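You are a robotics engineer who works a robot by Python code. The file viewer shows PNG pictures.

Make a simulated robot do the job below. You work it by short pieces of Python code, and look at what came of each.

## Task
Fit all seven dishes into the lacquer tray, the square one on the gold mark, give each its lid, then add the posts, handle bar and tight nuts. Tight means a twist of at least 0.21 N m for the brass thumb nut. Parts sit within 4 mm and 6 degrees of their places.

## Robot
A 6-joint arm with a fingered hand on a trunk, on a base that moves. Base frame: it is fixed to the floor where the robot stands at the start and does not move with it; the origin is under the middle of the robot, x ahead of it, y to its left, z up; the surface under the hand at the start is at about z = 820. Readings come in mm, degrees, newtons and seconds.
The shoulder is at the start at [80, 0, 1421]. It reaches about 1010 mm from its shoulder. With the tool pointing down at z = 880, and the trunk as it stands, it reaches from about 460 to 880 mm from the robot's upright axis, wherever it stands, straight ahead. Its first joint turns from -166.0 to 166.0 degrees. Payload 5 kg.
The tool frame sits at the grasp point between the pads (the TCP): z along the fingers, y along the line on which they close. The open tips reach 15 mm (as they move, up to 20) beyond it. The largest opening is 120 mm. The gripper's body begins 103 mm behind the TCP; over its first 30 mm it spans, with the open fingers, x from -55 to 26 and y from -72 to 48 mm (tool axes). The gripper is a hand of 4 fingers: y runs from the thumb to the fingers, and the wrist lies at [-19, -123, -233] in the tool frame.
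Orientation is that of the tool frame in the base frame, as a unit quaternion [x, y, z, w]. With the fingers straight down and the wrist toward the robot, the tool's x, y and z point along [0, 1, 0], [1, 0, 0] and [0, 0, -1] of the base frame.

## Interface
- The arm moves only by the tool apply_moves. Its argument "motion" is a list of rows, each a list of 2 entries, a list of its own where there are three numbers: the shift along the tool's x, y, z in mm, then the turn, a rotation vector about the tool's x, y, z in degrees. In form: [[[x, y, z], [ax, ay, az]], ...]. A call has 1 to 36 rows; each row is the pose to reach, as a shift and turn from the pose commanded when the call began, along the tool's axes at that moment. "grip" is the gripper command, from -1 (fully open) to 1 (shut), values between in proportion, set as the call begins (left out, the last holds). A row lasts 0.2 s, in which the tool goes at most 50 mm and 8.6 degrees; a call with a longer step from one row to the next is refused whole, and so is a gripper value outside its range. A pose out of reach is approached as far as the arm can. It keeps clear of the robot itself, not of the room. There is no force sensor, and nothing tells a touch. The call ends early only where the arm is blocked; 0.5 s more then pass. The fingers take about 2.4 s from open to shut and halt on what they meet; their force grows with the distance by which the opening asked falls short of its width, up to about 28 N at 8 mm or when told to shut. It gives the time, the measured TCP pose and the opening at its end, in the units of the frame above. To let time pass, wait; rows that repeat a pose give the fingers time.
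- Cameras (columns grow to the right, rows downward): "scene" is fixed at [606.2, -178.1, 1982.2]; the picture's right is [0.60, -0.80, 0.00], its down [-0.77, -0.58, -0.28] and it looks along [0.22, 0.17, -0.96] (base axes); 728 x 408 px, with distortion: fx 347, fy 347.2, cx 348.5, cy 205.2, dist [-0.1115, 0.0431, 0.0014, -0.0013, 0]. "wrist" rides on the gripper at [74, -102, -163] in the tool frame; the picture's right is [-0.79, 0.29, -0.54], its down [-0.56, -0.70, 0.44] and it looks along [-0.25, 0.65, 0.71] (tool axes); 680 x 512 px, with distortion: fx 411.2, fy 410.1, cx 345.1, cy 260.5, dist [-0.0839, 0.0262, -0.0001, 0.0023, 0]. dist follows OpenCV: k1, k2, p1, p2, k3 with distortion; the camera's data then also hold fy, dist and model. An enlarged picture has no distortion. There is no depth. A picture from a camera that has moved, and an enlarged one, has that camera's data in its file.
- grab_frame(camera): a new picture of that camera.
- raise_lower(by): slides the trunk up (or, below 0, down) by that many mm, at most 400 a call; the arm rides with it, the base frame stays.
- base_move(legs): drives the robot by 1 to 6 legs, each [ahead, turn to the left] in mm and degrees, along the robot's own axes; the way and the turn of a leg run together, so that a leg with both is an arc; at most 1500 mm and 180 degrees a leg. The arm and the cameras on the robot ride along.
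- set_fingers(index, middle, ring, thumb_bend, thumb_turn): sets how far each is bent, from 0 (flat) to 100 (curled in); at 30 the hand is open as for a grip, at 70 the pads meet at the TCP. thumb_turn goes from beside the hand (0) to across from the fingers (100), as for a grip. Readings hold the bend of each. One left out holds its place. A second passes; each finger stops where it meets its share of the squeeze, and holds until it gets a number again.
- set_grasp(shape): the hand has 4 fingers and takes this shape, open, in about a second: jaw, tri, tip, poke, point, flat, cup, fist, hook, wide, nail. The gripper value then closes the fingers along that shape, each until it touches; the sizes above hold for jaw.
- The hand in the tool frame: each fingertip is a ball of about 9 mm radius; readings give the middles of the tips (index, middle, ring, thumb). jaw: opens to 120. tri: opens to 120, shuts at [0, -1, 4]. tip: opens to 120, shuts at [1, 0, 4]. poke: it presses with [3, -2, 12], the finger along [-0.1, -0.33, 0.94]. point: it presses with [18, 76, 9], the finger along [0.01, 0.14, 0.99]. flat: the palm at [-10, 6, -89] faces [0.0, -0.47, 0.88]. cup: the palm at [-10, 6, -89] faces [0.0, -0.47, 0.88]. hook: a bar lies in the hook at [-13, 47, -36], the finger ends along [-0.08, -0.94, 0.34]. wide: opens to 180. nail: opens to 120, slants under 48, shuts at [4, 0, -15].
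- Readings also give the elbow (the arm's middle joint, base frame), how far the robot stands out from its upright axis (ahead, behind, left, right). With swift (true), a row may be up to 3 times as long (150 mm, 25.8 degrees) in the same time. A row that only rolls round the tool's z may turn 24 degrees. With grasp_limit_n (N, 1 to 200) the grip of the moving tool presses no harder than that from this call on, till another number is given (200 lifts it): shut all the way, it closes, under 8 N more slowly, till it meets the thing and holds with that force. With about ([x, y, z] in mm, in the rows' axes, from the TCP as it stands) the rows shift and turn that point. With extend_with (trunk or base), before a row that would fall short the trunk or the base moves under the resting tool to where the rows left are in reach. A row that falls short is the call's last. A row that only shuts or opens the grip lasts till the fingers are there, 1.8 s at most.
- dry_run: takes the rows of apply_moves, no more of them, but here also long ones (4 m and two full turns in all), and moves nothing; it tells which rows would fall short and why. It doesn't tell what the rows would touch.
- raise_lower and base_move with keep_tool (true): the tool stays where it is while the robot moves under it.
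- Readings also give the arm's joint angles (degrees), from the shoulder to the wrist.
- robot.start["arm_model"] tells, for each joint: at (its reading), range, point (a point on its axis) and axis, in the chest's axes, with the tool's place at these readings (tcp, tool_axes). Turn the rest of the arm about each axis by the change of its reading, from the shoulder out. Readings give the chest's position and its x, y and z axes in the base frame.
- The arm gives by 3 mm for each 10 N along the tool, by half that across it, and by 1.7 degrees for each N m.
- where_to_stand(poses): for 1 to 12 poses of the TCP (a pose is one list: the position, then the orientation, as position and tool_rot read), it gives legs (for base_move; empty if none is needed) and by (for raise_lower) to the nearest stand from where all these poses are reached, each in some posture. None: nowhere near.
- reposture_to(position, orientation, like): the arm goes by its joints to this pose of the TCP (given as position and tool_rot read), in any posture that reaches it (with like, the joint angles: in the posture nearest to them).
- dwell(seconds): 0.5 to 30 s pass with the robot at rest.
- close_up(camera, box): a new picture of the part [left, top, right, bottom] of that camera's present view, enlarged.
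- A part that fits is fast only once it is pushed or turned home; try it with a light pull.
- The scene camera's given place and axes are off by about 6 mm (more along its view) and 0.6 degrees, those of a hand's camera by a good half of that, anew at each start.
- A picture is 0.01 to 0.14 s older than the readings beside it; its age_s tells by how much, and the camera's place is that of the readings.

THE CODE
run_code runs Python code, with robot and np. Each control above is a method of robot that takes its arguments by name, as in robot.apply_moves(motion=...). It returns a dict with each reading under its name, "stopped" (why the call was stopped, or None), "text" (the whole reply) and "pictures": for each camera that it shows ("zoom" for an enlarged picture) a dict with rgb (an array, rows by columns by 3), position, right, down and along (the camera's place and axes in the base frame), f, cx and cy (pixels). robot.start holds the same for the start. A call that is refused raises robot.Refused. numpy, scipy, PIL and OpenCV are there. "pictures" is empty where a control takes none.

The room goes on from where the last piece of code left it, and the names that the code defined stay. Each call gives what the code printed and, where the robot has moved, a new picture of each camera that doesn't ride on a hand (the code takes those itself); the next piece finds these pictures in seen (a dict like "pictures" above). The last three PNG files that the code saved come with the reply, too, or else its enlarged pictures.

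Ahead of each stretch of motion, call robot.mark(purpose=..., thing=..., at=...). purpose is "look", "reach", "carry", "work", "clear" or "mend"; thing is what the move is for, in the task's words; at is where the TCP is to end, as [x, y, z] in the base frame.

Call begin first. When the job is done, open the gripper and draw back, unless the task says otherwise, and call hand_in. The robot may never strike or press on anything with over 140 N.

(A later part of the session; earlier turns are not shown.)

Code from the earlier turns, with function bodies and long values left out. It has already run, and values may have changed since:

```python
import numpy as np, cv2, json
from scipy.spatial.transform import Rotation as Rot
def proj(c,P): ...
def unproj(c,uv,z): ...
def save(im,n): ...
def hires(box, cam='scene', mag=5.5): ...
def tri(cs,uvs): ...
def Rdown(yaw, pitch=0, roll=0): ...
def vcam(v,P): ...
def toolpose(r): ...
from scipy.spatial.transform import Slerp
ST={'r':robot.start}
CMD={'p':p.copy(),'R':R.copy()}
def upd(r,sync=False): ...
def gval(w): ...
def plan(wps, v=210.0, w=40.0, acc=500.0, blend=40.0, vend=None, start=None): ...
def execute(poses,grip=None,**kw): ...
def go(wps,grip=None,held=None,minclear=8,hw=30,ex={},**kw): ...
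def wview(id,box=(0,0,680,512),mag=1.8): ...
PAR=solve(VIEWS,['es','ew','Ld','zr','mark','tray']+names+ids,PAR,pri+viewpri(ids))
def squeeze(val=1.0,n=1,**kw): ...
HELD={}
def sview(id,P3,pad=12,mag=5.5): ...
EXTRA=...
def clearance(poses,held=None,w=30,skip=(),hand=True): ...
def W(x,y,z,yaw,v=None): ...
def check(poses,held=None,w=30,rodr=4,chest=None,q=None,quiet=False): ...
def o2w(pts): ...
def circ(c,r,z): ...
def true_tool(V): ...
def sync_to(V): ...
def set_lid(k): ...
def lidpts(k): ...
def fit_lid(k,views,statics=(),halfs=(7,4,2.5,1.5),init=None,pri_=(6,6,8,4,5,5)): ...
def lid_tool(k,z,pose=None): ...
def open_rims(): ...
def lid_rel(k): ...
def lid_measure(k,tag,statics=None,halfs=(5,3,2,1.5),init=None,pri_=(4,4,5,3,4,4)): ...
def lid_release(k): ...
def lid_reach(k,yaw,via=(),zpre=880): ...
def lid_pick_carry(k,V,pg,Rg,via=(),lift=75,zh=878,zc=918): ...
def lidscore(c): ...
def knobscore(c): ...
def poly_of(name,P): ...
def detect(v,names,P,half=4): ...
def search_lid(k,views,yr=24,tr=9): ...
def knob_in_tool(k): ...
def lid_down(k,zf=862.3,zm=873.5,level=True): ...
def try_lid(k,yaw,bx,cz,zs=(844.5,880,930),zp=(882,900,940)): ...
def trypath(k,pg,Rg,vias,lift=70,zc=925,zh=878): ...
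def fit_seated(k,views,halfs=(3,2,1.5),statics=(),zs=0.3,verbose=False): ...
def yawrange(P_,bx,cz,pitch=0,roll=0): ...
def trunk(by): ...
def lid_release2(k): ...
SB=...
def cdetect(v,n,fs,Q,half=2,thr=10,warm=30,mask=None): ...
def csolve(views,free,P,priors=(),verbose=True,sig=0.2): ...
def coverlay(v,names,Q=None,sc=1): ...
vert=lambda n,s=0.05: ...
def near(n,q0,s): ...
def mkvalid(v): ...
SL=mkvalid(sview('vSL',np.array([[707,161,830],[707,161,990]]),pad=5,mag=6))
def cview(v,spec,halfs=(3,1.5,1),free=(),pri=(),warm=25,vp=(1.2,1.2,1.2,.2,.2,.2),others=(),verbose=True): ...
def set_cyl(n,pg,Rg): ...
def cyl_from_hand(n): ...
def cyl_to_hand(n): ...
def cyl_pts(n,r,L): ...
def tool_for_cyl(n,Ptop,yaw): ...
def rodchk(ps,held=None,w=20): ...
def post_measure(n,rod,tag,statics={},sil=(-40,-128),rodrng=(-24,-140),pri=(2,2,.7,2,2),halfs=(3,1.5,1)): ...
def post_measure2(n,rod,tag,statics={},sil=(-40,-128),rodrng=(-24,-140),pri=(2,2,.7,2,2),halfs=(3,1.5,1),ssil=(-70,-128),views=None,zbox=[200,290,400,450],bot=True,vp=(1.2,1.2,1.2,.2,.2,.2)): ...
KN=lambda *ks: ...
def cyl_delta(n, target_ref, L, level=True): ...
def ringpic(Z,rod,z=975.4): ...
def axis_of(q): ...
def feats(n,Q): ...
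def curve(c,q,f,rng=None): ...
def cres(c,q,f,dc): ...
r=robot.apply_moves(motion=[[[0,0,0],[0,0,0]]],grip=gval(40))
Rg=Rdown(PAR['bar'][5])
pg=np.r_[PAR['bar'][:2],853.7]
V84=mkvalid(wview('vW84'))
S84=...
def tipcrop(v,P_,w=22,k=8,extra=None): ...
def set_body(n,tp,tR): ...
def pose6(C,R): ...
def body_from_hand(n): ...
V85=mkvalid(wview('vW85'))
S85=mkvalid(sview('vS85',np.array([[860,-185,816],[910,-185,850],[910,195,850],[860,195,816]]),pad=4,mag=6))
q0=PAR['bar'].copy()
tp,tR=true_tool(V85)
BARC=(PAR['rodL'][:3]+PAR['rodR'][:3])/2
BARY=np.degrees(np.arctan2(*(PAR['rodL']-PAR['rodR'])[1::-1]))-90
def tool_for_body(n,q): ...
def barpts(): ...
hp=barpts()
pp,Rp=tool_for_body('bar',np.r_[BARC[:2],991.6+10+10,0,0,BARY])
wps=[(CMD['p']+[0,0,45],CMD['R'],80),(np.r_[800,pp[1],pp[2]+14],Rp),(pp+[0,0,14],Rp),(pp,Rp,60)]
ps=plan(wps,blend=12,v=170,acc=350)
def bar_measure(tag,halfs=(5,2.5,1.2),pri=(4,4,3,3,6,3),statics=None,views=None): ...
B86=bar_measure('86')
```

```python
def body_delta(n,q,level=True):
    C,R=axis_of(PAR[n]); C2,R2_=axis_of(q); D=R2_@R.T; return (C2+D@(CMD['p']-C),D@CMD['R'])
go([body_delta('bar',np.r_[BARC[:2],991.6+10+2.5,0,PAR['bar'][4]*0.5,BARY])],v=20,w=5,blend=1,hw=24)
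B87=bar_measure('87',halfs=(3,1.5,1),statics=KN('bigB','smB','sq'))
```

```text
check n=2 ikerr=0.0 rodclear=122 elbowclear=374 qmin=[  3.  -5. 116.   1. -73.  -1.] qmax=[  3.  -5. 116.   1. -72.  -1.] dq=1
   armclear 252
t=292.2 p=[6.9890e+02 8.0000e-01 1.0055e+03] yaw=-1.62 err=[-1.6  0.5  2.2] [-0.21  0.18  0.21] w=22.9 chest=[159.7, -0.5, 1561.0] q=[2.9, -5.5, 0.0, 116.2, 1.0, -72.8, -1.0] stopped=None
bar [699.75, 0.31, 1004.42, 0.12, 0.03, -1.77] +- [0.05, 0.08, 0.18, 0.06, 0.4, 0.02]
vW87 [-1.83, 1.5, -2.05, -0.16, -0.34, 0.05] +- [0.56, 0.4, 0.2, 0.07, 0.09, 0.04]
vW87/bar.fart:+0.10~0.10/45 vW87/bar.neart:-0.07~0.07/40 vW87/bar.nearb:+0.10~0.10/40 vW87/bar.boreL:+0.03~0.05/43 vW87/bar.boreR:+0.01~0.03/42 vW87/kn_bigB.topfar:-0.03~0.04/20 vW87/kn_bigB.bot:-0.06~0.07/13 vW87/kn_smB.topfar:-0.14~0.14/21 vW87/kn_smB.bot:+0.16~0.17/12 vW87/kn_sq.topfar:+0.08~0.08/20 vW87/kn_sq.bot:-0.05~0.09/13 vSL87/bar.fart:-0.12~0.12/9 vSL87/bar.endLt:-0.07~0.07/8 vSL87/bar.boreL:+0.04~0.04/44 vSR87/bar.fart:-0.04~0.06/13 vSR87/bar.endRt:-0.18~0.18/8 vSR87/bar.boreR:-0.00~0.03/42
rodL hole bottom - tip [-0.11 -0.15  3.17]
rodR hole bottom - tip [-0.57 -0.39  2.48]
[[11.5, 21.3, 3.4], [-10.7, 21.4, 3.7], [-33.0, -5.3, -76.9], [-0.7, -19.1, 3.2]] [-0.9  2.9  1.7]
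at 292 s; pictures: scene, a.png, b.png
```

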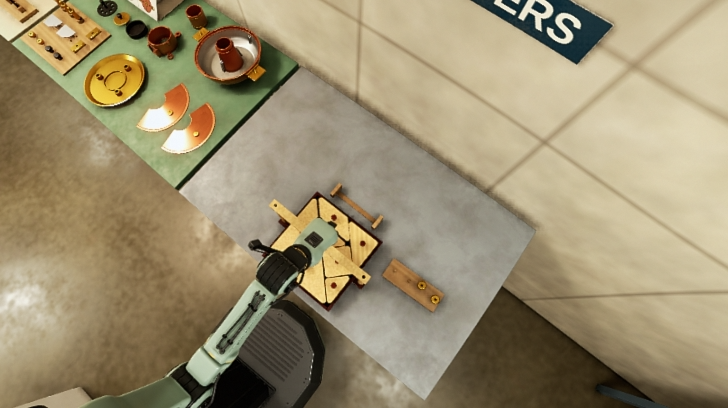

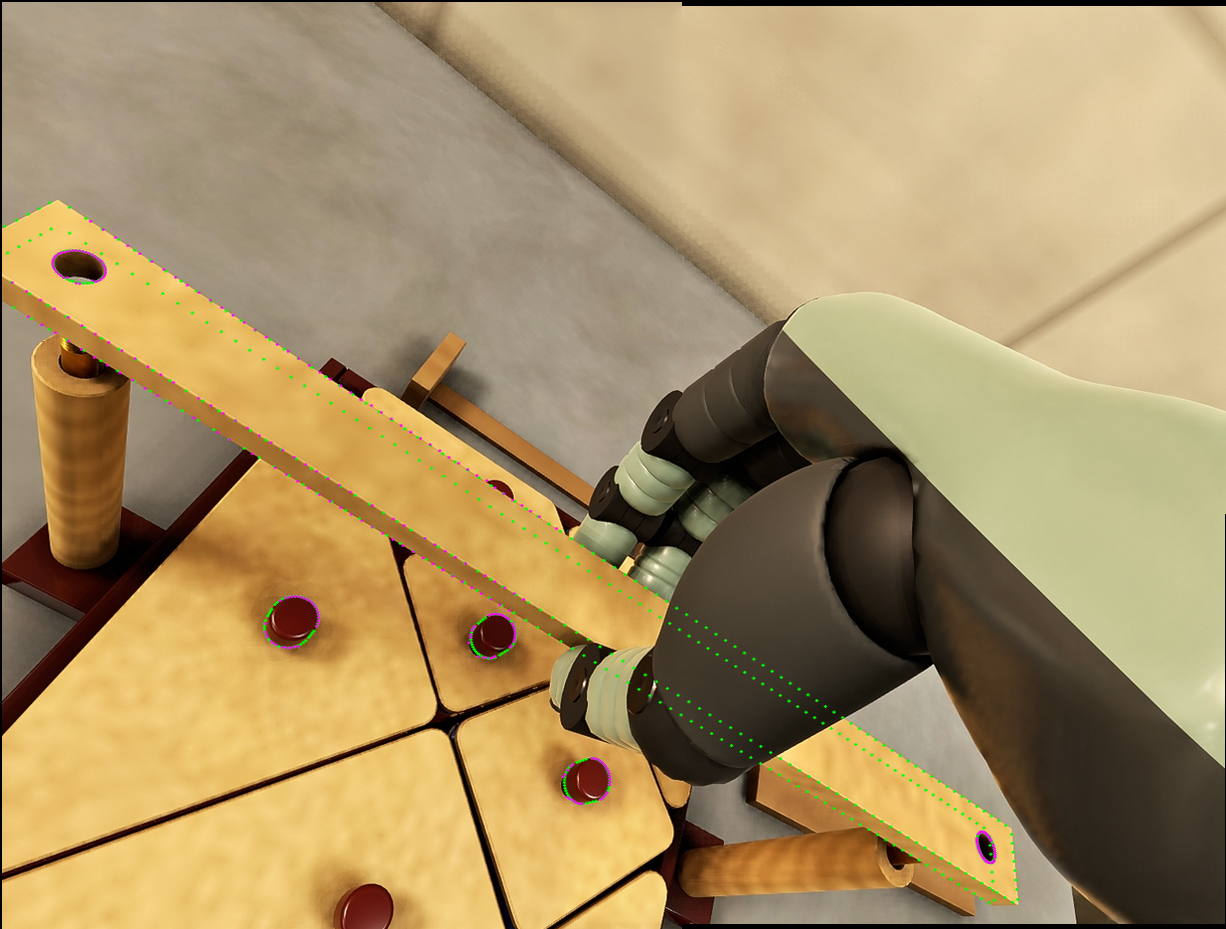

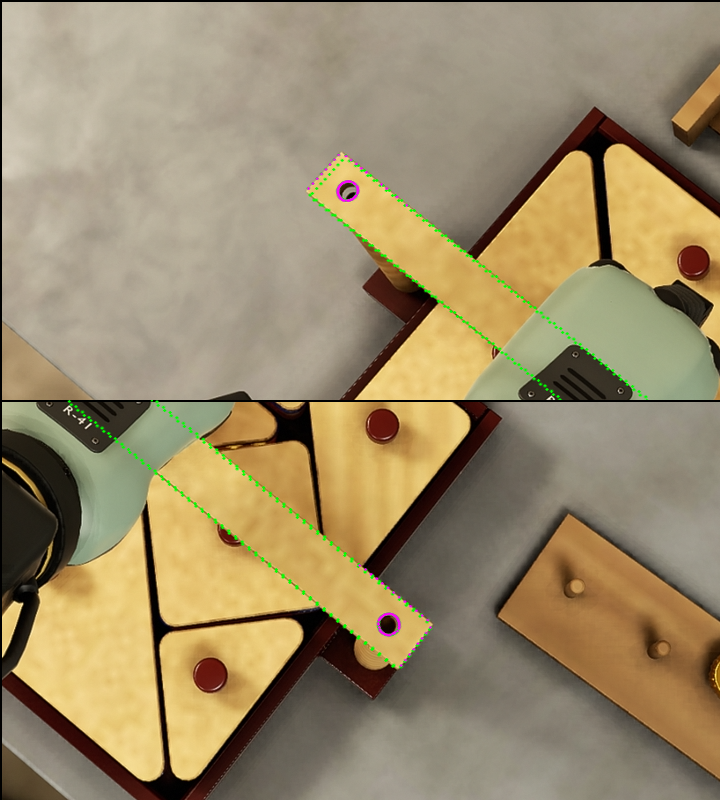

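```python
go([(CMD['p']+[0.3,0,-2],CMD['R']),(CMD['p']+[0.3,0,-15],CMD['R'])],v=18,blend=0,hw=24,ex=dict(grasp_limit_n=10))
B88=bar_measure('88',halfs=(3,1.5,1),statics=KN('bigB','smB','sq'))
```

```text
check n=5 ikerr=0.0 rodclear=117 elbowclear=374 qmin=[  3.  -6. 113.   1. -72.  -1.] qmax=[  3.  -5. 115.   1. -70.  -1.] dq=1
   armclear 240
t=293.7 p=[6.975e+02 1.000e-01 9.887e+02] yaw=-1.62 err=[-3.3 -0.2  0.4] [-0.13 -0.06  0.21] w=15.8 chest=[159.1, -0.8, 1559.6] q=[3.0, -6.0, 0.0, 114.1, 1.1, -70.0, -1.1] stopped=None
bar [701.09, -0.58, 987.5, 1.22, 7.23, -1.35] +- [0.13, 0.2, 0.37, 0.12, 1.16, 0.05]
vW88 [0.32, 0.23, -0.37, -0.09, -0.01, -0.05] +- [0.73, 0.62, 0.3, 0.11, 0.13, 0.07]
vW88/bar.fart:-0.12~0.40/6 vW88/bar.neart:+0.39~0.39/1 vW88/bar.nearb:-0.04~0.17/5 vW88/bar.boreL:-0.03~0.11/11 vW88/bar.boreR:-0.01~0.07/2 vW88/kn_bigB.topfar:+0.08~0.08/20 vW88/kn_bigB.bot:-0.05~0.07/16 vW88/kn_smB.topfar:-0.11~0.11/22 vW88/kn_smB.bot:+0.14~0.16/13 vW88/kn_sq.topfar:+0.06~0.08/17 vW88/kn_sq.bot:-0.07~0.10/12 vSL88/bar.boreL:-0.17~0.28/10 vSR88/bar.endRt:+0.11~0.16/2 vSR88/bar.boreR:-0.22~0.23/14
rodL hole bottom - tip [ -1.03  -0.85 -11.05]
rodR hole bottom - tip [  0.52  -1.09 -16.99]
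[[11.2, 13.6, 3.0], [-10.9, 13.7, 3.2], [-32.8, -4.7, -77.6], [0.4, -7.3, -0.4]] [-0.5  3.6  1.7]
at 294 s; pictures: scene, a.png, b.png
```

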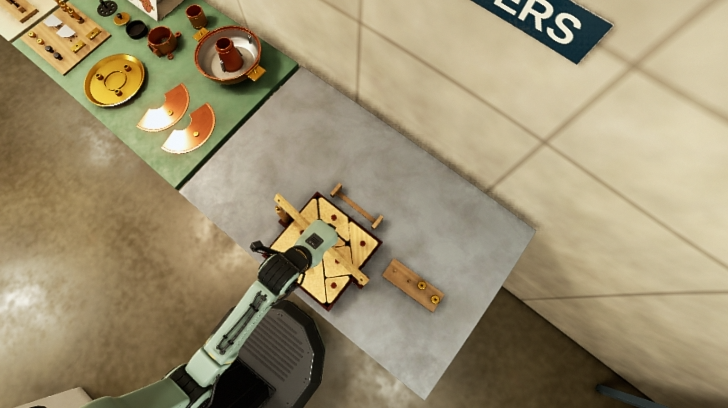

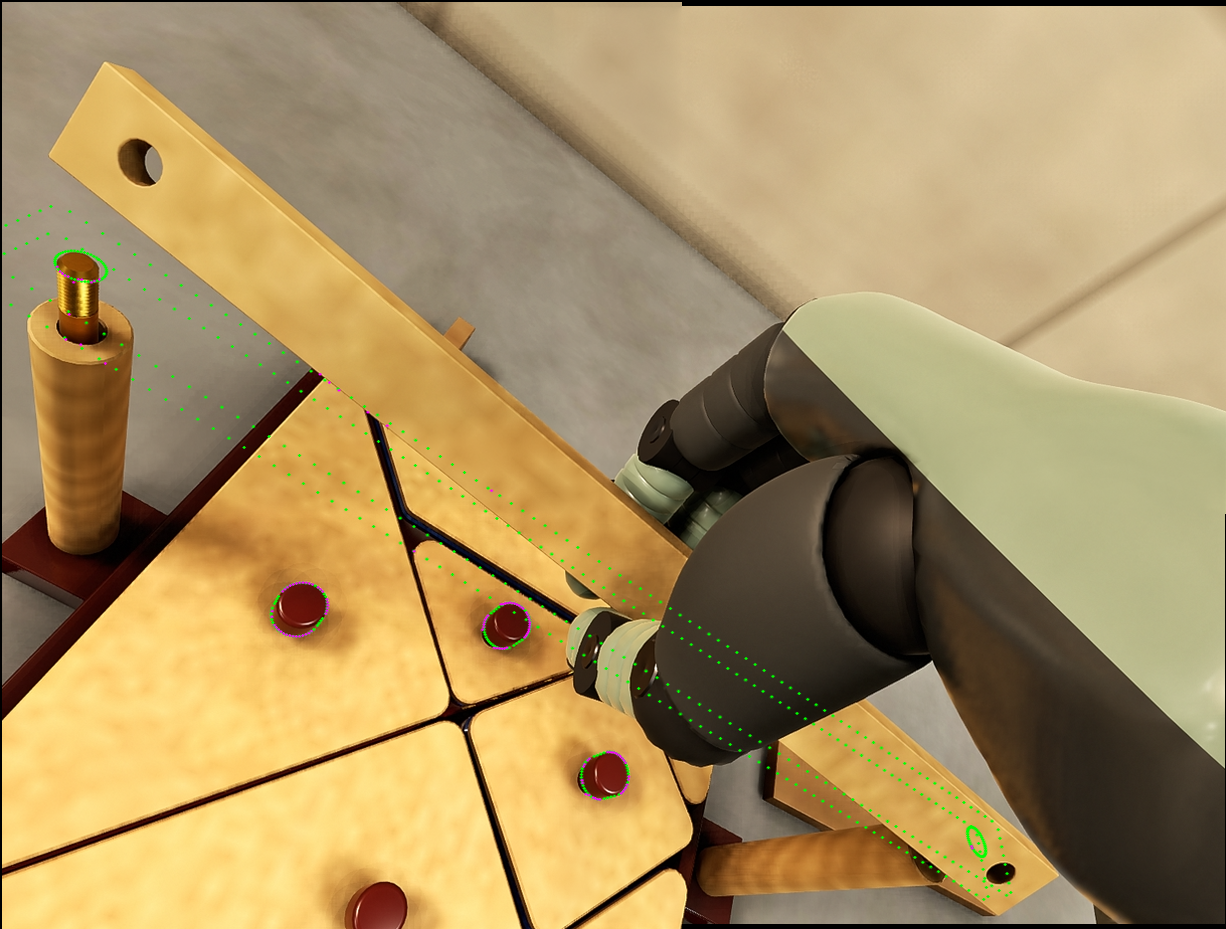

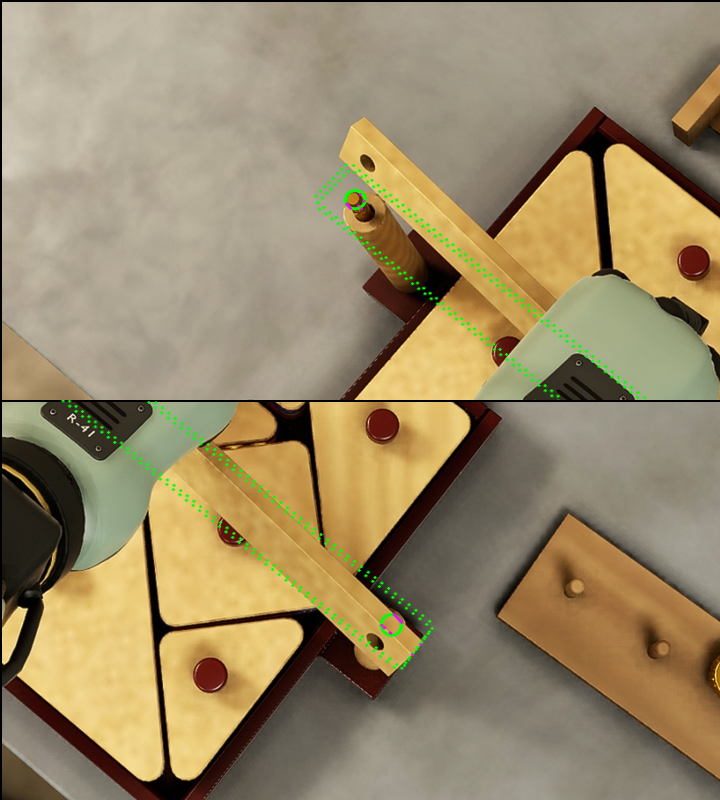

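```python
V88,SL88,SR88=B88
cw=vcam(V88,PAR); cl_=vcam(SL88,PAR); cr_=vcam(SR88,PAR)
HL,e1=tri([cw,cl_],[(140,162),(367,162)]); HR,e2=tri([cw,cr_],[(1000,873),(375,641-400)]); print(HL,e1,HR,e2,np.linalg.norm(HL-HR))
def pose_from(HL,HR,roll):
    y=(HL-HR)/np.linalg.norm(HL-HR); x=np.cross(y,[0,0,1]); x/=np.linalg.norm(x); R=np.c_[x,y,np.cross(x,y)]@Rot.from_euler('y',roll,degrees=True).as_matrix(); return pose6((HL+HR)/2,R)
best=min(((np.linalg.norm(proj(cw,axis_of(pose_from(HL,HR,a))[0]+np.array([[-13,178.2,0],[13,178.2,0]])@axis_of(pose_from(HL,HR,a))[1].T)-[(49,156),(106,62)]),a) for a in range(-90,0)))
print(best); PAR['bar']=pose_from(HL,HR,best[1]); q0=PAR['bar'].copy()
for h in (2,1.2,1):
    V88['cobs']=cdetect(V88,'bar',[('neart',20,170),('farb',20,170),'boreL','boreR','endLt'],PAR,h,warm=40)+sum([cdetect(V88,m,fs,PAR,min(h,3),warm=10,thr=30) for m,fs in KN('bigB','smB','sq').items()],[])
    SL88['cobs']=cdetect(SL88,'bar',[('farb',90,175),('neart',130,175),'boreL'],PAR,h,warm=40); SR88['cobs']=cdetect(SR88,'bar',[('farb',-175,-120),('neart',-150,-120),'boreR'],PAR,h,warm=40)
    PAR.update(csolve([V88,SL88,SR88],['bar','vW88'],PAR,[near('bar',q0,(4,4,4,6,6,6)),lambda Q:Q['vW88']/np.array((1.2,1.2,1.2,.2,.2,.2))],verbose=h==1))
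tp,tR=true_tool(V88); set_body('bar',tp,tR); C,R=axis_of(PAR['bar']); print(tp,R.round(3))
for y in (162,0,-162): print(y,(C+np.array([[-13,y,0],[13,y,0],[13,y,-10],[-13,y,-10]])@R.T).round(1).tolist())
print('section in tool',(HELD['bar'][0]+np.array([[-13,0,0],[13,0,0],[13,0,-10],[-13,0,-10]])@HELD['bar'][1].T).round(1).tolist())
save(coverlay(V88,['bar']),'a.png')
save(hires([440,400,620,512],cam='wrist',mag=5)['rgb'],'b.png'); save(hires([270,220,420,400],cam='wrist',mag=5)['rgb'],'c.png'); print(ST['r']['text'])
```

```text
[ 720.54164335  160.21028223 1015.23149867] [0.26917037396924226, 0.26917037396919735] [ 685.64416109 -161.3875003   993.52647207] [0.06346170247470688, 0.06346170247443637] 324.2130105032377
(np.float64(7.724722673031829), -59)
bar [702.9, -0.46, 1004.11, -4.01, -58.48, -8.22] +- [0.04, 0.11, 0.21, 0.07, 0.31, 0.04]
vW88 [-1.19, 0.3, -0.56, -0.13, -0.25, 0.06] +- [0.53, 0.42, 0.19, 0.08, 0.09, 0.04]
vW88/bar.neart:+0.10~0.16/48 vW88/bar.farb:+0.03~0.04/39 vW88/bar.boreL:+0.05~0.05/45 vW88/bar.boreR:-0.00~0.05/45 vW88/bar.endLt:-0.02~0.06/8 vW88/kn_bigB.topfar:-0.02~0.02/23 vW88/kn_bigB.bot:-0.02~0.04/17 vW88/kn_smB.topfar:-0.09~0.16/17 vW88/kn_smB.bot:+0.21~0.21/12 vW88/kn_sq.topfar:+0.05~0.05/21 vW88/kn_sq.bot:-0.08~0.09/12 vSL88/bar.farb:-0.01~0.02/28 vSL88/bar.neart:+0.06~0.06/14 vSL88/bar.boreL:-0.10~0.10/40 vSR88/bar.farb:+0.11~0.12/15 vSR88/bar.neart:+0.14~0.14/6 vSR88/bar.boreR:-0.13~0.14/45
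[6.97260100e+02 5.09982954e-01 9.88968169e+02] [[ 0.513  0.107 -0.852]
 [-0.11   0.992  0.058]
 [ 0.851  0.064  0.521]]
162 [[713.6, 161.7, 1003.4], [726.9, 158.8, 1025.5], [735.4, 158.3, 1020.3], [722.1, 161.1, 998.2]]
0 [[696.2, 1.0, 993.0], [709.6, -1.9, 1015.2], [718.1, -2.5, 1010.0], [704.7, 0.4, 987.8]]
-162 [[678.9, -159.8, 982.7], [692.2, -162.6, 1004.8], [700.7, -163.2, 999.6], [687.4, -160.3, 977.5]]
section in tool [[0.4, -0.9, -4.1], [-2.0, 13.0, -25.9], [-2.3, 21.4, -20.5], [0.1, 7.5, 1.3]]
time_s: 293.7
position: [697.5, 0.1, 988.7]
tool_rot: [0.717, 0.697, 0.009, 0.005]
width: 15.8
shape: tri
bend: [69.0, 69.0, 100.0, 65.0, 100.0]
fingertips: [[11.2, 13.6, 3.0], [-10.9, 13.7, 3.2], [-32.8, -4.7, -77.6], [0.4, -7.3, -0.4]]
joint angles: [3.0, -6.0, 0.0, 114.1, 1.1, -70.0, -1.1]
elbow: [235.5, 0.4, 1152.1]
joints allow a turn about the tool's z of: [90.0, -100.0]
trunk travel left (down, up): [-840.0, 0.0]
robot x, y, heading: [162.8, -4.0, 0.1]
stands out: [601.0, 296.0, 338.0, 338.0]
chest position: [159.1, -0.8, 1559.6]
chest axes: [[1.0, 0.0014, 0.0004], [-0.0014, 1.0, 0.0], [-0.0004, 0.0, 1.0]]
at 294 s; pictures: a.png, b.png, c.png
```

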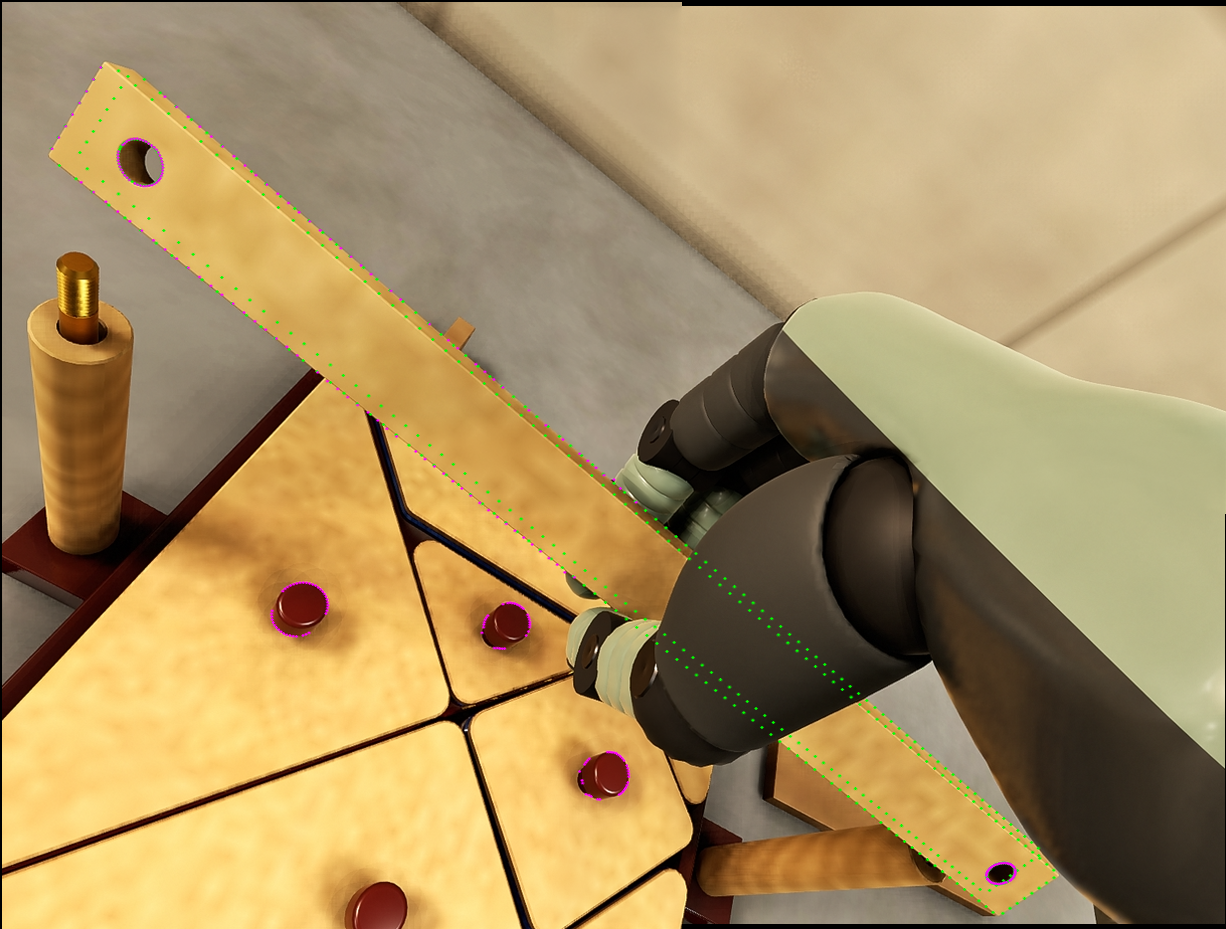

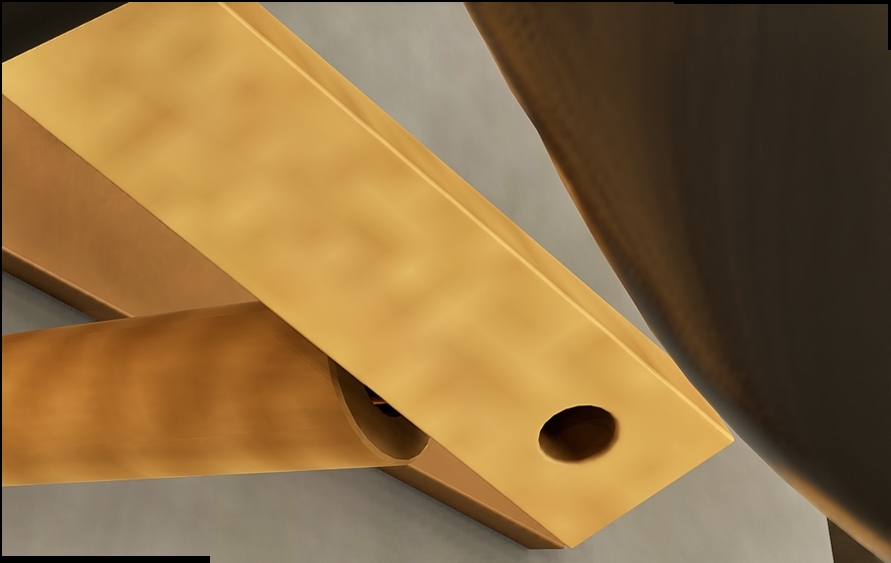

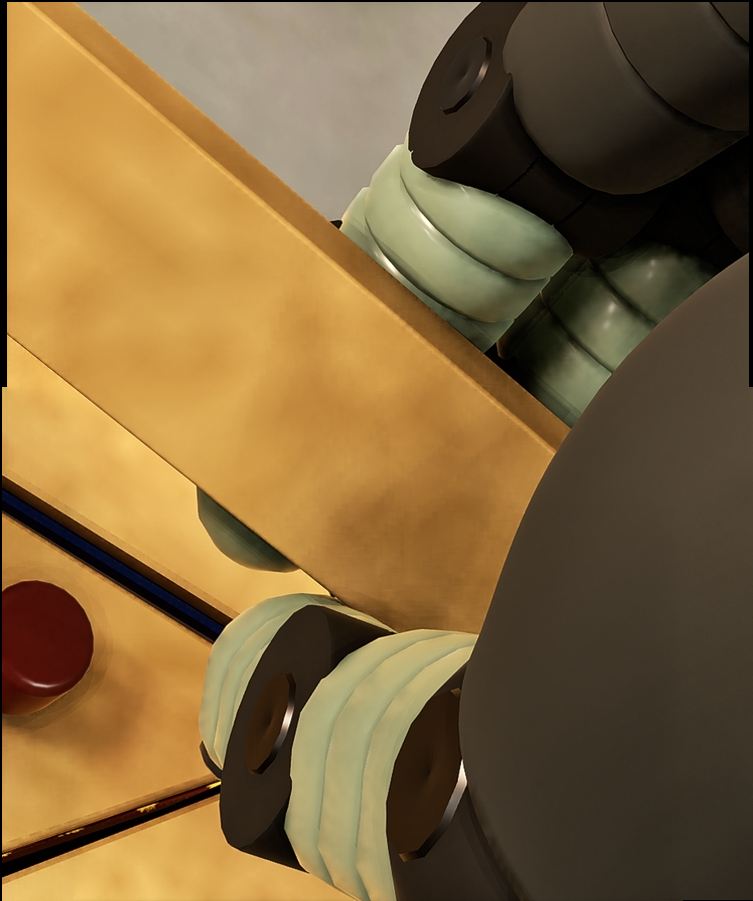

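```python
robot.mark(purpose='mend',thing='handle bar',at=[870.,0.,847.])
hp=barpts()
Rh=Rdown(1.5); 
wps=[(CMD['p']+[-3,0,8],CMD['R'],25),(CMD['p']+[-4,0,45],CMD['R'],70),(np.array([790,0,1030.]),Rh),(np.array([872,0,940.]),Rh),(np.array([872,0,885.]),Rh,60)]
ps=plan(wps,blend=10,v=130,acc=250); print(clearance(ps[4:],hp,w=10),rodchk(ps[4:],hp))
go(wps,blend=10,v=130,acc=250,hw=10)
V89=mkvalid(wview('vW89')); S89=mkvalid(sview('vS89',np.array([[860,-185,816],[910,-185,900],[910,195,900],[860,195,816]]),pad=4,mag=6))
body_from_hand('bar'); save(coverlay(V89,['bar']),'a.png'); save(coverlay(S89,['bar']),'b.png'); print(ST['r']['fingertips'])
```

```text
{'par1': (23.3, 13), 'lidpar': (20.9, 13), 'wall': (24.8, 13), 'med1': (31.0, 13), 'lidmed': (30.1, 13), 'knobpar': (38.2, 13)} [[np.float64(96.9), np.float64(126.7)], [np.float64(54.1), np.float64(25.3)]]
check n=18 ikerr=0.0 rodclear=97 elbowclear=321 qmin=[  3.  -6.  64.   1. -78.  -5.] qmax=[  3.  20. 119.   3. -47.  -1.] dq=7
   armclear 138
t=297.9 p=[870.3  -0.  885.3] yaw=1.46 err=[-1.7 -0.   0.3] [-0.08 -0.08 -0.04] w=8.9 chest=[159.6, 0.0, 1558.8] q=[2.6, 19.7, 0.0, 64.8, 3.1, -47.5, -5.3] stopped=None
[[10.4, 10.1, 4.1], [-10.7, 8.5, 1.8], [-32.8, -4.7, -77.6], [0.4, -3.2, -0.5]]
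at 298 s; pictures: scene, a.png, b.png
```

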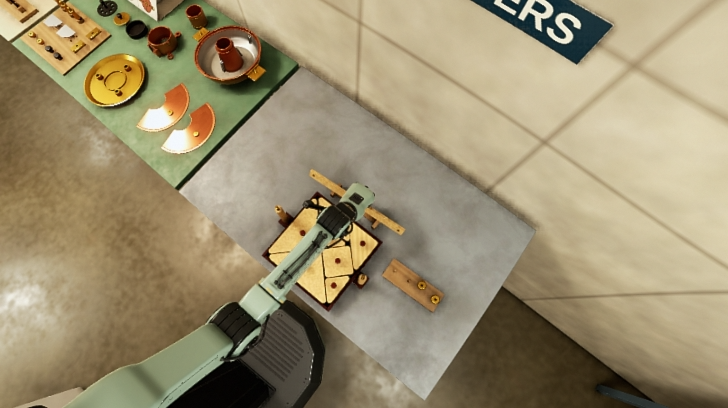

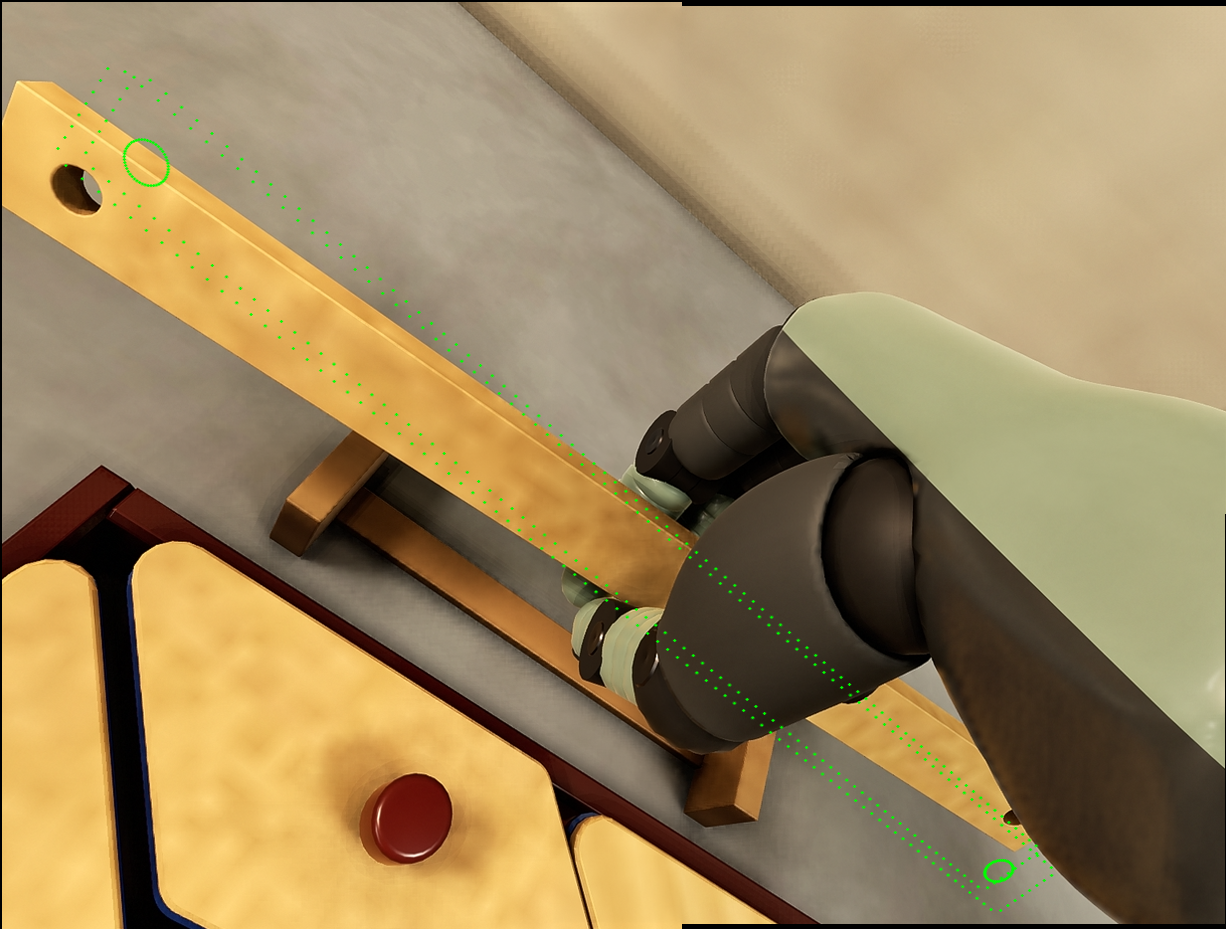

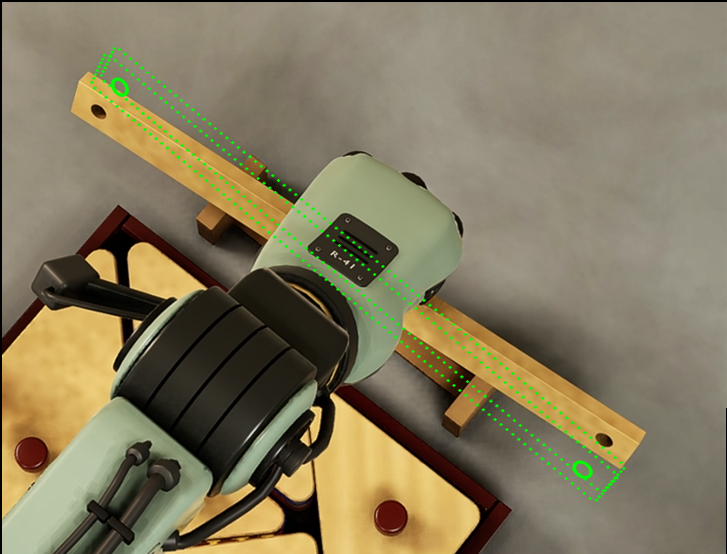

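```python
PAR['vW89']=np.zeros(6); cw=vcam(V89,PAR); c_=vcam(S89,PAR)
HL,e1=tri([cw,c_],[(77,189),(98,111)]); HR,e2=tri([cw,c_],[(1016,817),(604,440)]); print(HL,e1,HR,e2,np.linalg.norm(HL-HR))
best=min(((np.linalg.norm(proj(c_,axis_of(pose_from(HL,HR,a))[0]+np.array([[-13,178.2,0],[13,178.2,0],[13,-178.2,0]])@axis_of(pose_from(HL,HR,a))[1].T)-[(71,110),(81,80),(637,441)]),a) for a in range(-100,0)))
print(best); PAR['bar']=pose_from(HL,HR,best[1]); q0=PAR['bar'].copy()
for h in (2.5,1.5,1):
    V89['cobs']=cdetect(V89,'bar',[('neart',20,150),('farb',20,170),'boreL',('neart',-150,-70)],PAR,h,warm=40)+sum([cdetect(V89,m,fs,PAR,min(h,3),warm=10,thr=30) for m,fs in KN('par').items()],[])
    S89['cobs']=cdetect(S89,'bar',[('farb',90,175),('neart',110,175),'boreL',('farb',-175,-60),('neart',-175,-110),'boreR'],PAR,h,warm=40)
    PAR.update(csolve([V89,S89],['bar','vW89'],PAR,[near('bar',q0,(4,4,4,6,6,6)),lambda Q:Q['vW89']/np.array((1.2,1.2,1.2,.2,.2,.2))],verbose=h==1))
tp,tR=true_tool(V89); set_body('bar',tp,tR); C,R=axis_of(PAR['bar']); print(tp,R.round(3))
for y in (90,0,-90): print(y,(C+np.array([[-13,y,0],[13,y,0],[13,y,-10],[-13,y,-10]])@R.T).round(1).tolist())
print('section in tool',(HELD['bar'][0]+np.array([[-13,0,0],[13,0,0],[13,0,-10],[-13,0,-10]])@HELD['bar'][1].T).round(1).tolist())
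save(coverlay(V89,['bar']),'a.png')
# stand geometry
cw=vcam(V89,PAR); print('rest L top',unproj(cw,[(287,500),(321,522)],845).round(1),'rest R top',unproj(cw,[(704,780),(737,804)],845).round(1))
for z in (820,822,824): print('strip',z,unproj(cw,[(340,520),(372,492)],z).round(1).tolist(),unproj(vcam(B86[0],PAR),[(423,403),(436,389)],z).round(1).tolist())
```

```text
[866.36150467 160.9358651  912.24569726] [0.19332283926226337, 0.19332283926214053] [ 885.19503083 -162.74659033  898.26744209] [0.17505636799995536, 0.17505636799984683] 324.53108522607766
(np.float64(5.231319347529243), -63)
bar [875.69, -0.56, 905.96, 4.19, -63.6, 2.23] +- [0.13, 0.1, 0.47, 0.17, 0.27, 0.07]
vW89 [0.06, 0.51, 0.88, -0.11, -0.01, 0.28] +- [0.5, 0.57, 0.37, 0.15, 0.17, 0.09]
vW89/bar.neart:+0.03~0.04/38 vW89/bar.farb:+0.02~0.08/48 vW89/bar.boreL:+0.08~0.08/43 vW89/bar.neart:-0.03~0.03/26 vW89/kn_par.topfar:+0.01~0.02/22 vW89/kn_par.bot:+0.06~0.06/19 vS89/bar.farb:-0.00~0.01/28 vS89/bar.neart:+0.02~0.03/21 vS89/bar.boreL:-0.10~0.10/43 vS89/bar.farb:+0.04~0.06/38 vS89/bar.neart:+0.03~0.03/21 vS89/bar.boreR:-0.10~0.10/38
[ 8.70959734e+02 -5.41074579e-01  8.84730011e+02] [[ 0.443 -0.054 -0.895]
 [ 0.002  0.998 -0.059]
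 [ 0.896  0.024  0.442]]
90 [[865.1, 89.3, 896.5], [876.6, 89.3, 919.8], [885.5, 89.9, 915.4], [874.0, 89.8, 892.1]]
0 [[869.9, -0.6, 894.3], [881.4, -0.5, 917.6], [890.4, 0.1, 913.2], [878.9, 0.0, 889.9]]
-90 [[874.8, -90.4, 892.1], [886.3, -90.4, 915.4], [895.2, -89.8, 911.0], [883.7, -89.8, 887.7]]
section in tool [[-0.1, -1.0, -9.6], [-0.4, 10.5, -32.9], [-0.1, 19.5, -28.4], [0.3, 7.9, -5.1]]
rest L top [[865.4  96.7 845. ]
 [865.3  85.2 845. ]] rest R top [[861.  -69.2 845. ]
 [860.  -85.1 845. ]]
strip 820 [[881.8, 82.4, 820.0], [897.6, 79.7, 820.0]] [[880.4, 84.4, 820.0], [896.0, 82.9, 820.0]]
strip 822 [[880.8, 82.3, 822.0], [896.5, 79.7, 822.0]] [[878.7, 84.4, 822.0], [894.3, 82.9, 822.0]]
strip 824 [[879.8, 82.2, 824.0], [895.3, 79.6, 824.0]] [[877.1, 84.4, 824.0], [892.6, 82.8, 824.0]]
at 298 s; pictures: a.png
```

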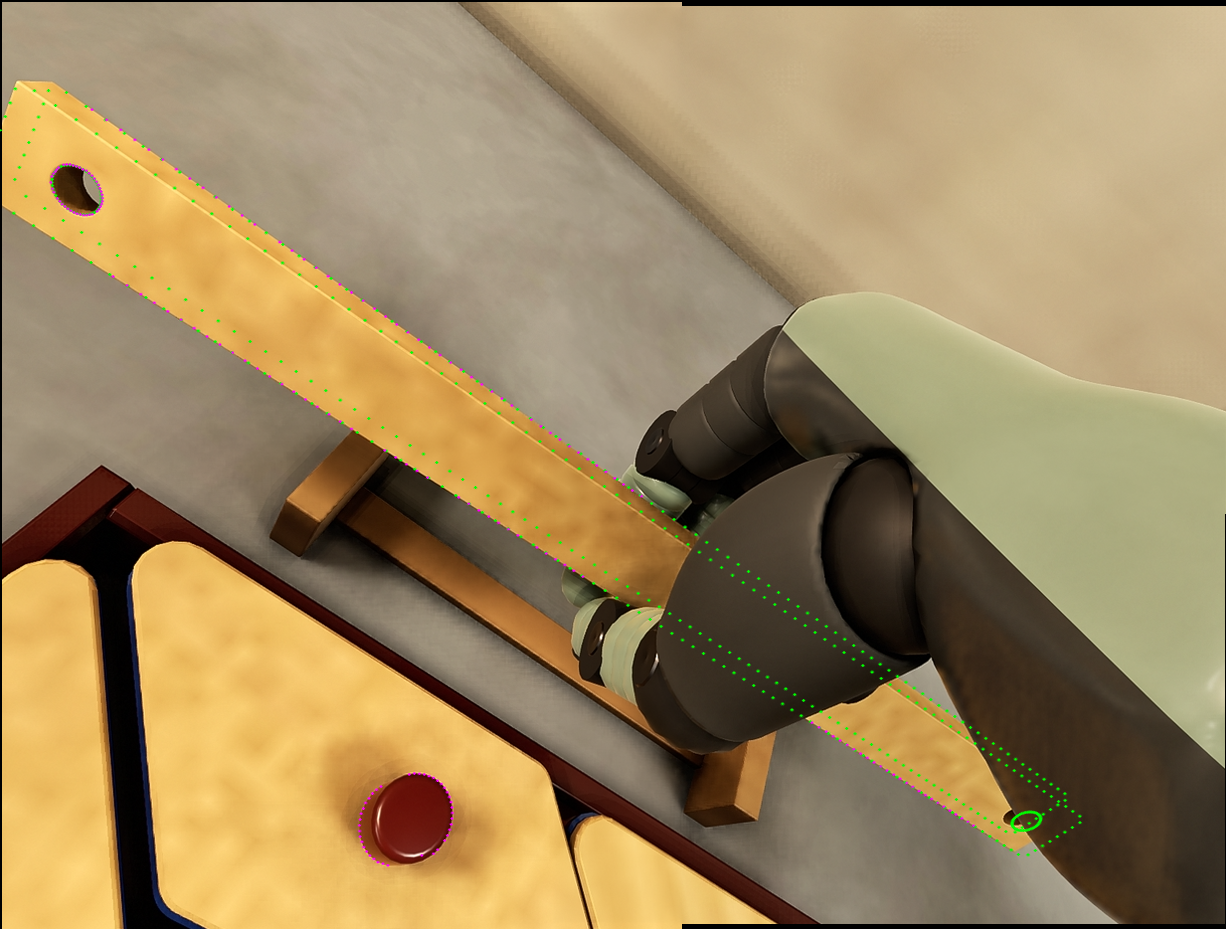

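```python
Rb=Rot.from_euler('z',-2.3,degrees=True).as_matrix()@Rot.from_euler('y',-48,degrees=True).as_matrix()
Cb=np.array([876,0.7,845.6])-Rb@[-13,0,-10]
p1,R1=body_delta('bar',pose6(Cb,Rb)); print(p1,R1.round(2))
wps=[(p1+[0,0,12],R1),(p1,R1,20)]
ps=plan(wps,v=45,w=20,blend=3); print(clearance(ps,None,w=4))
go(wps,v=45,w=20,blend=3,hw=10)
V90=mkvalid(wview('vW90')); S90=mkvalid(sview('vS90',np.array([[860,-185,816],[910,-185,870],[910,195,870],[860,195,816]]),pad=4,mag=6))
body_from_hand('bar'); save(coverlay(V90,['bar']),'a.png'); save(coverlay(S90,['bar']),'b.png'); print(ST['r']['fingertips'])
```

```text
[868.0817194    1.269925   842.75502284] [[ 0.06  0.96 -0.27]
 [ 1.   -0.07 -0.01]
 [-0.03 -0.27 -0.96]]
{'wall': (3.5, 7), 'med1': (24.6, 7), 'par1': (12.1, 7), 'lidpar': (11.9, 7), 'knobpar': (23.6, 7), 'lidmed': (25.9, 7), 'floor': (9.9, 7)}
check n=8 ikerr=0.0 rodclear=100 elbowclear=325 qmin=[  1.  22.  37.  -3. -54.  -3.] qmax=[  2.  35.  61.   2. -50.   4.] dq=6
   armclear 144
t=300.0 p=[866.5   2.2 843.9] yaw=-3.78 err=[-1.6  0.9  1.1] [-0.08 -0.06  0.19] w=8.5 chest=[159.5, 0.0, 1558.9] q=[0.7, 33.8, 0.0, 38.4, -3.5, -50.9, 4.1] stopped=None
[[9.9, 10.1, 3.2], [-10.7, 8.5, 1.8], [-32.8, -4.7, -77.6], [0.3, -3.2, 0.6]]
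at 300 s; pictures: scene, a.png, b.png
```

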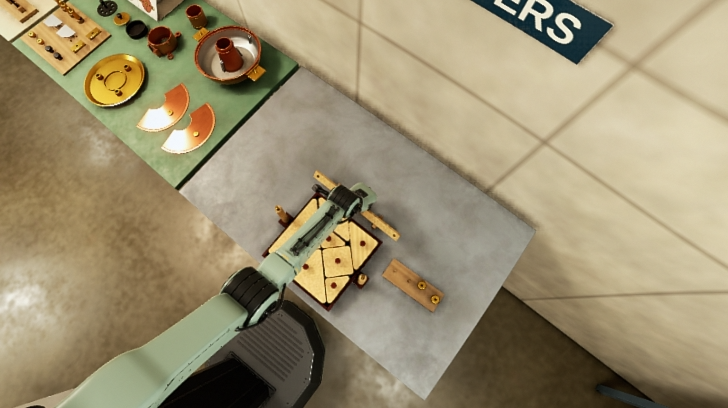

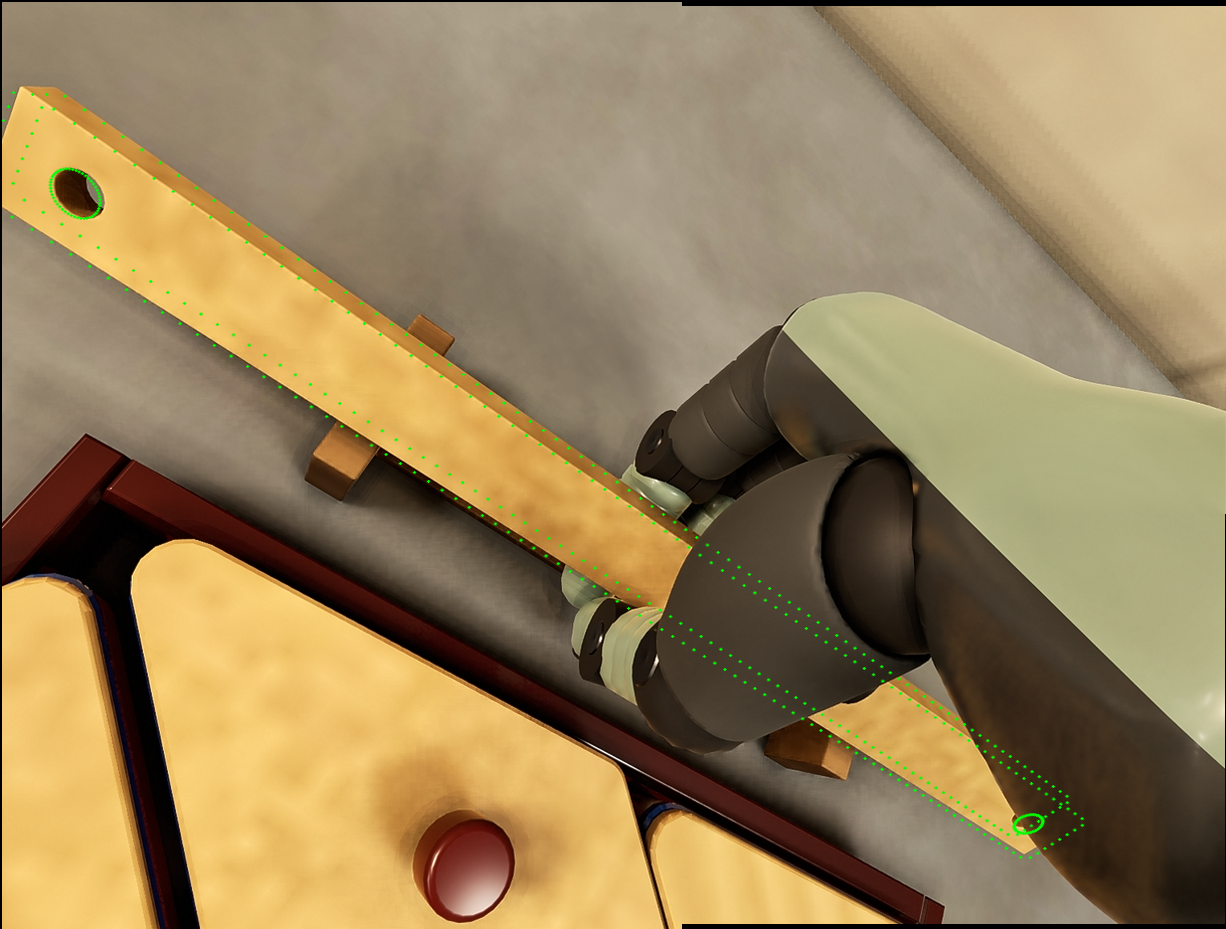

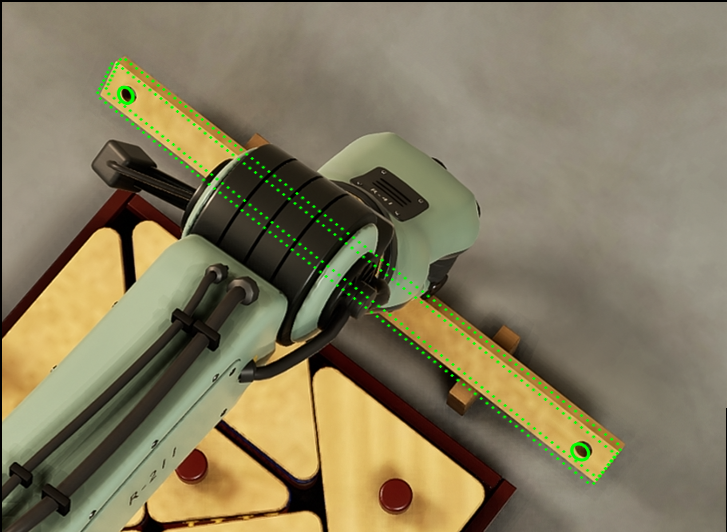

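```python
Rg=Rdown(-2.3); p0,R0=CMD['p'].copy(),CMD['R'].copy(); pe=np.array([889.5,0.7,845.])
sl=Slerp([0,1],Rot.from_matrix([R0,Rg]))
ps=[(p0+(pe-p0)*s,sl(min(1,t)).as_matrix()) for s,t in ((0.15,0.08),(0.36,0.22),(0.58,0.4),(0.79,0.58),(0.95,0.76),(1,0.92),(1,1))]
ps+=[(pe+[0,0,4],Rg),(pe+[0,0,8],Rg)]
for (p_,R_),w_ in zip(ps,(8,18,28,38,42,42,42,42,42)): print(w_,{k_:v[0] for k_,v in clearance([(p_,R_)],w=w_).items() if v[0]<12},end='; ')
check(ps)
execute(ps,grip=gval(42),grasp_limit_n=20); print(ST['r']['fingertips'])
V91=mkvalid(wview('vW91')); S91=mkvalid(sview('vS91',np.array([[860,-185,816],[910,-185,870],[910,195,870],[860,195,816]]),pad=4,mag=6))
PAR['bar']=np.array([888,0.7,854.7,0,0,-2.3]); save(coverlay(V91,['bar']),'a.png'); save(coverlay(S91,['bar']),'b.png')
```

```text
8 {'wall': 4.8, 'floor': 11.3}; 18 {'wall': 4.6, 'floor': 11.7}; 28 {'wall': 4.4, 'floor': 11.8}; 38 {'wall': 3.8, 'floor': 11.5, 'lidpar': 11.6}; 42 {'wall': 4.8, 'floor': 11.9}; 42 {'wall': 5.2, 'lidpar': 11.2}; 42 {'wall': 5.0, 'floor': 11.8, 'lidpar': 9.8}; 42 {'wall': 6.0}; 42 {'wall': 7.7}; check n=9 ikerr=0.0 rodclear=91 elbowclear=330 qmin=[  1.  25.  38.  -3. -49.   1.] qmax=[  2.  34.  51.  -1. -37.   4.] dq=3
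   armclear 127
t=302.2 p=[888.4   1.1 853.8] yaw=-2.11 err=[-1.1  0.4  0.8] [0.   0.   0.19] w=43.9 chest=[159.5, 0.1, 1558.8] q=[1.6, 24.5, 0.0, 51.7, -0.4, -39.2, 0.8] stopped=None
[[12.0, 30.9, 4.0], [-10.5, 30.6, 3.9], [-33.5, -8.7, -66.4], [0.5, -32.3, 2.9]]
at 302 s; pictures: scene, a.png, b.png
```

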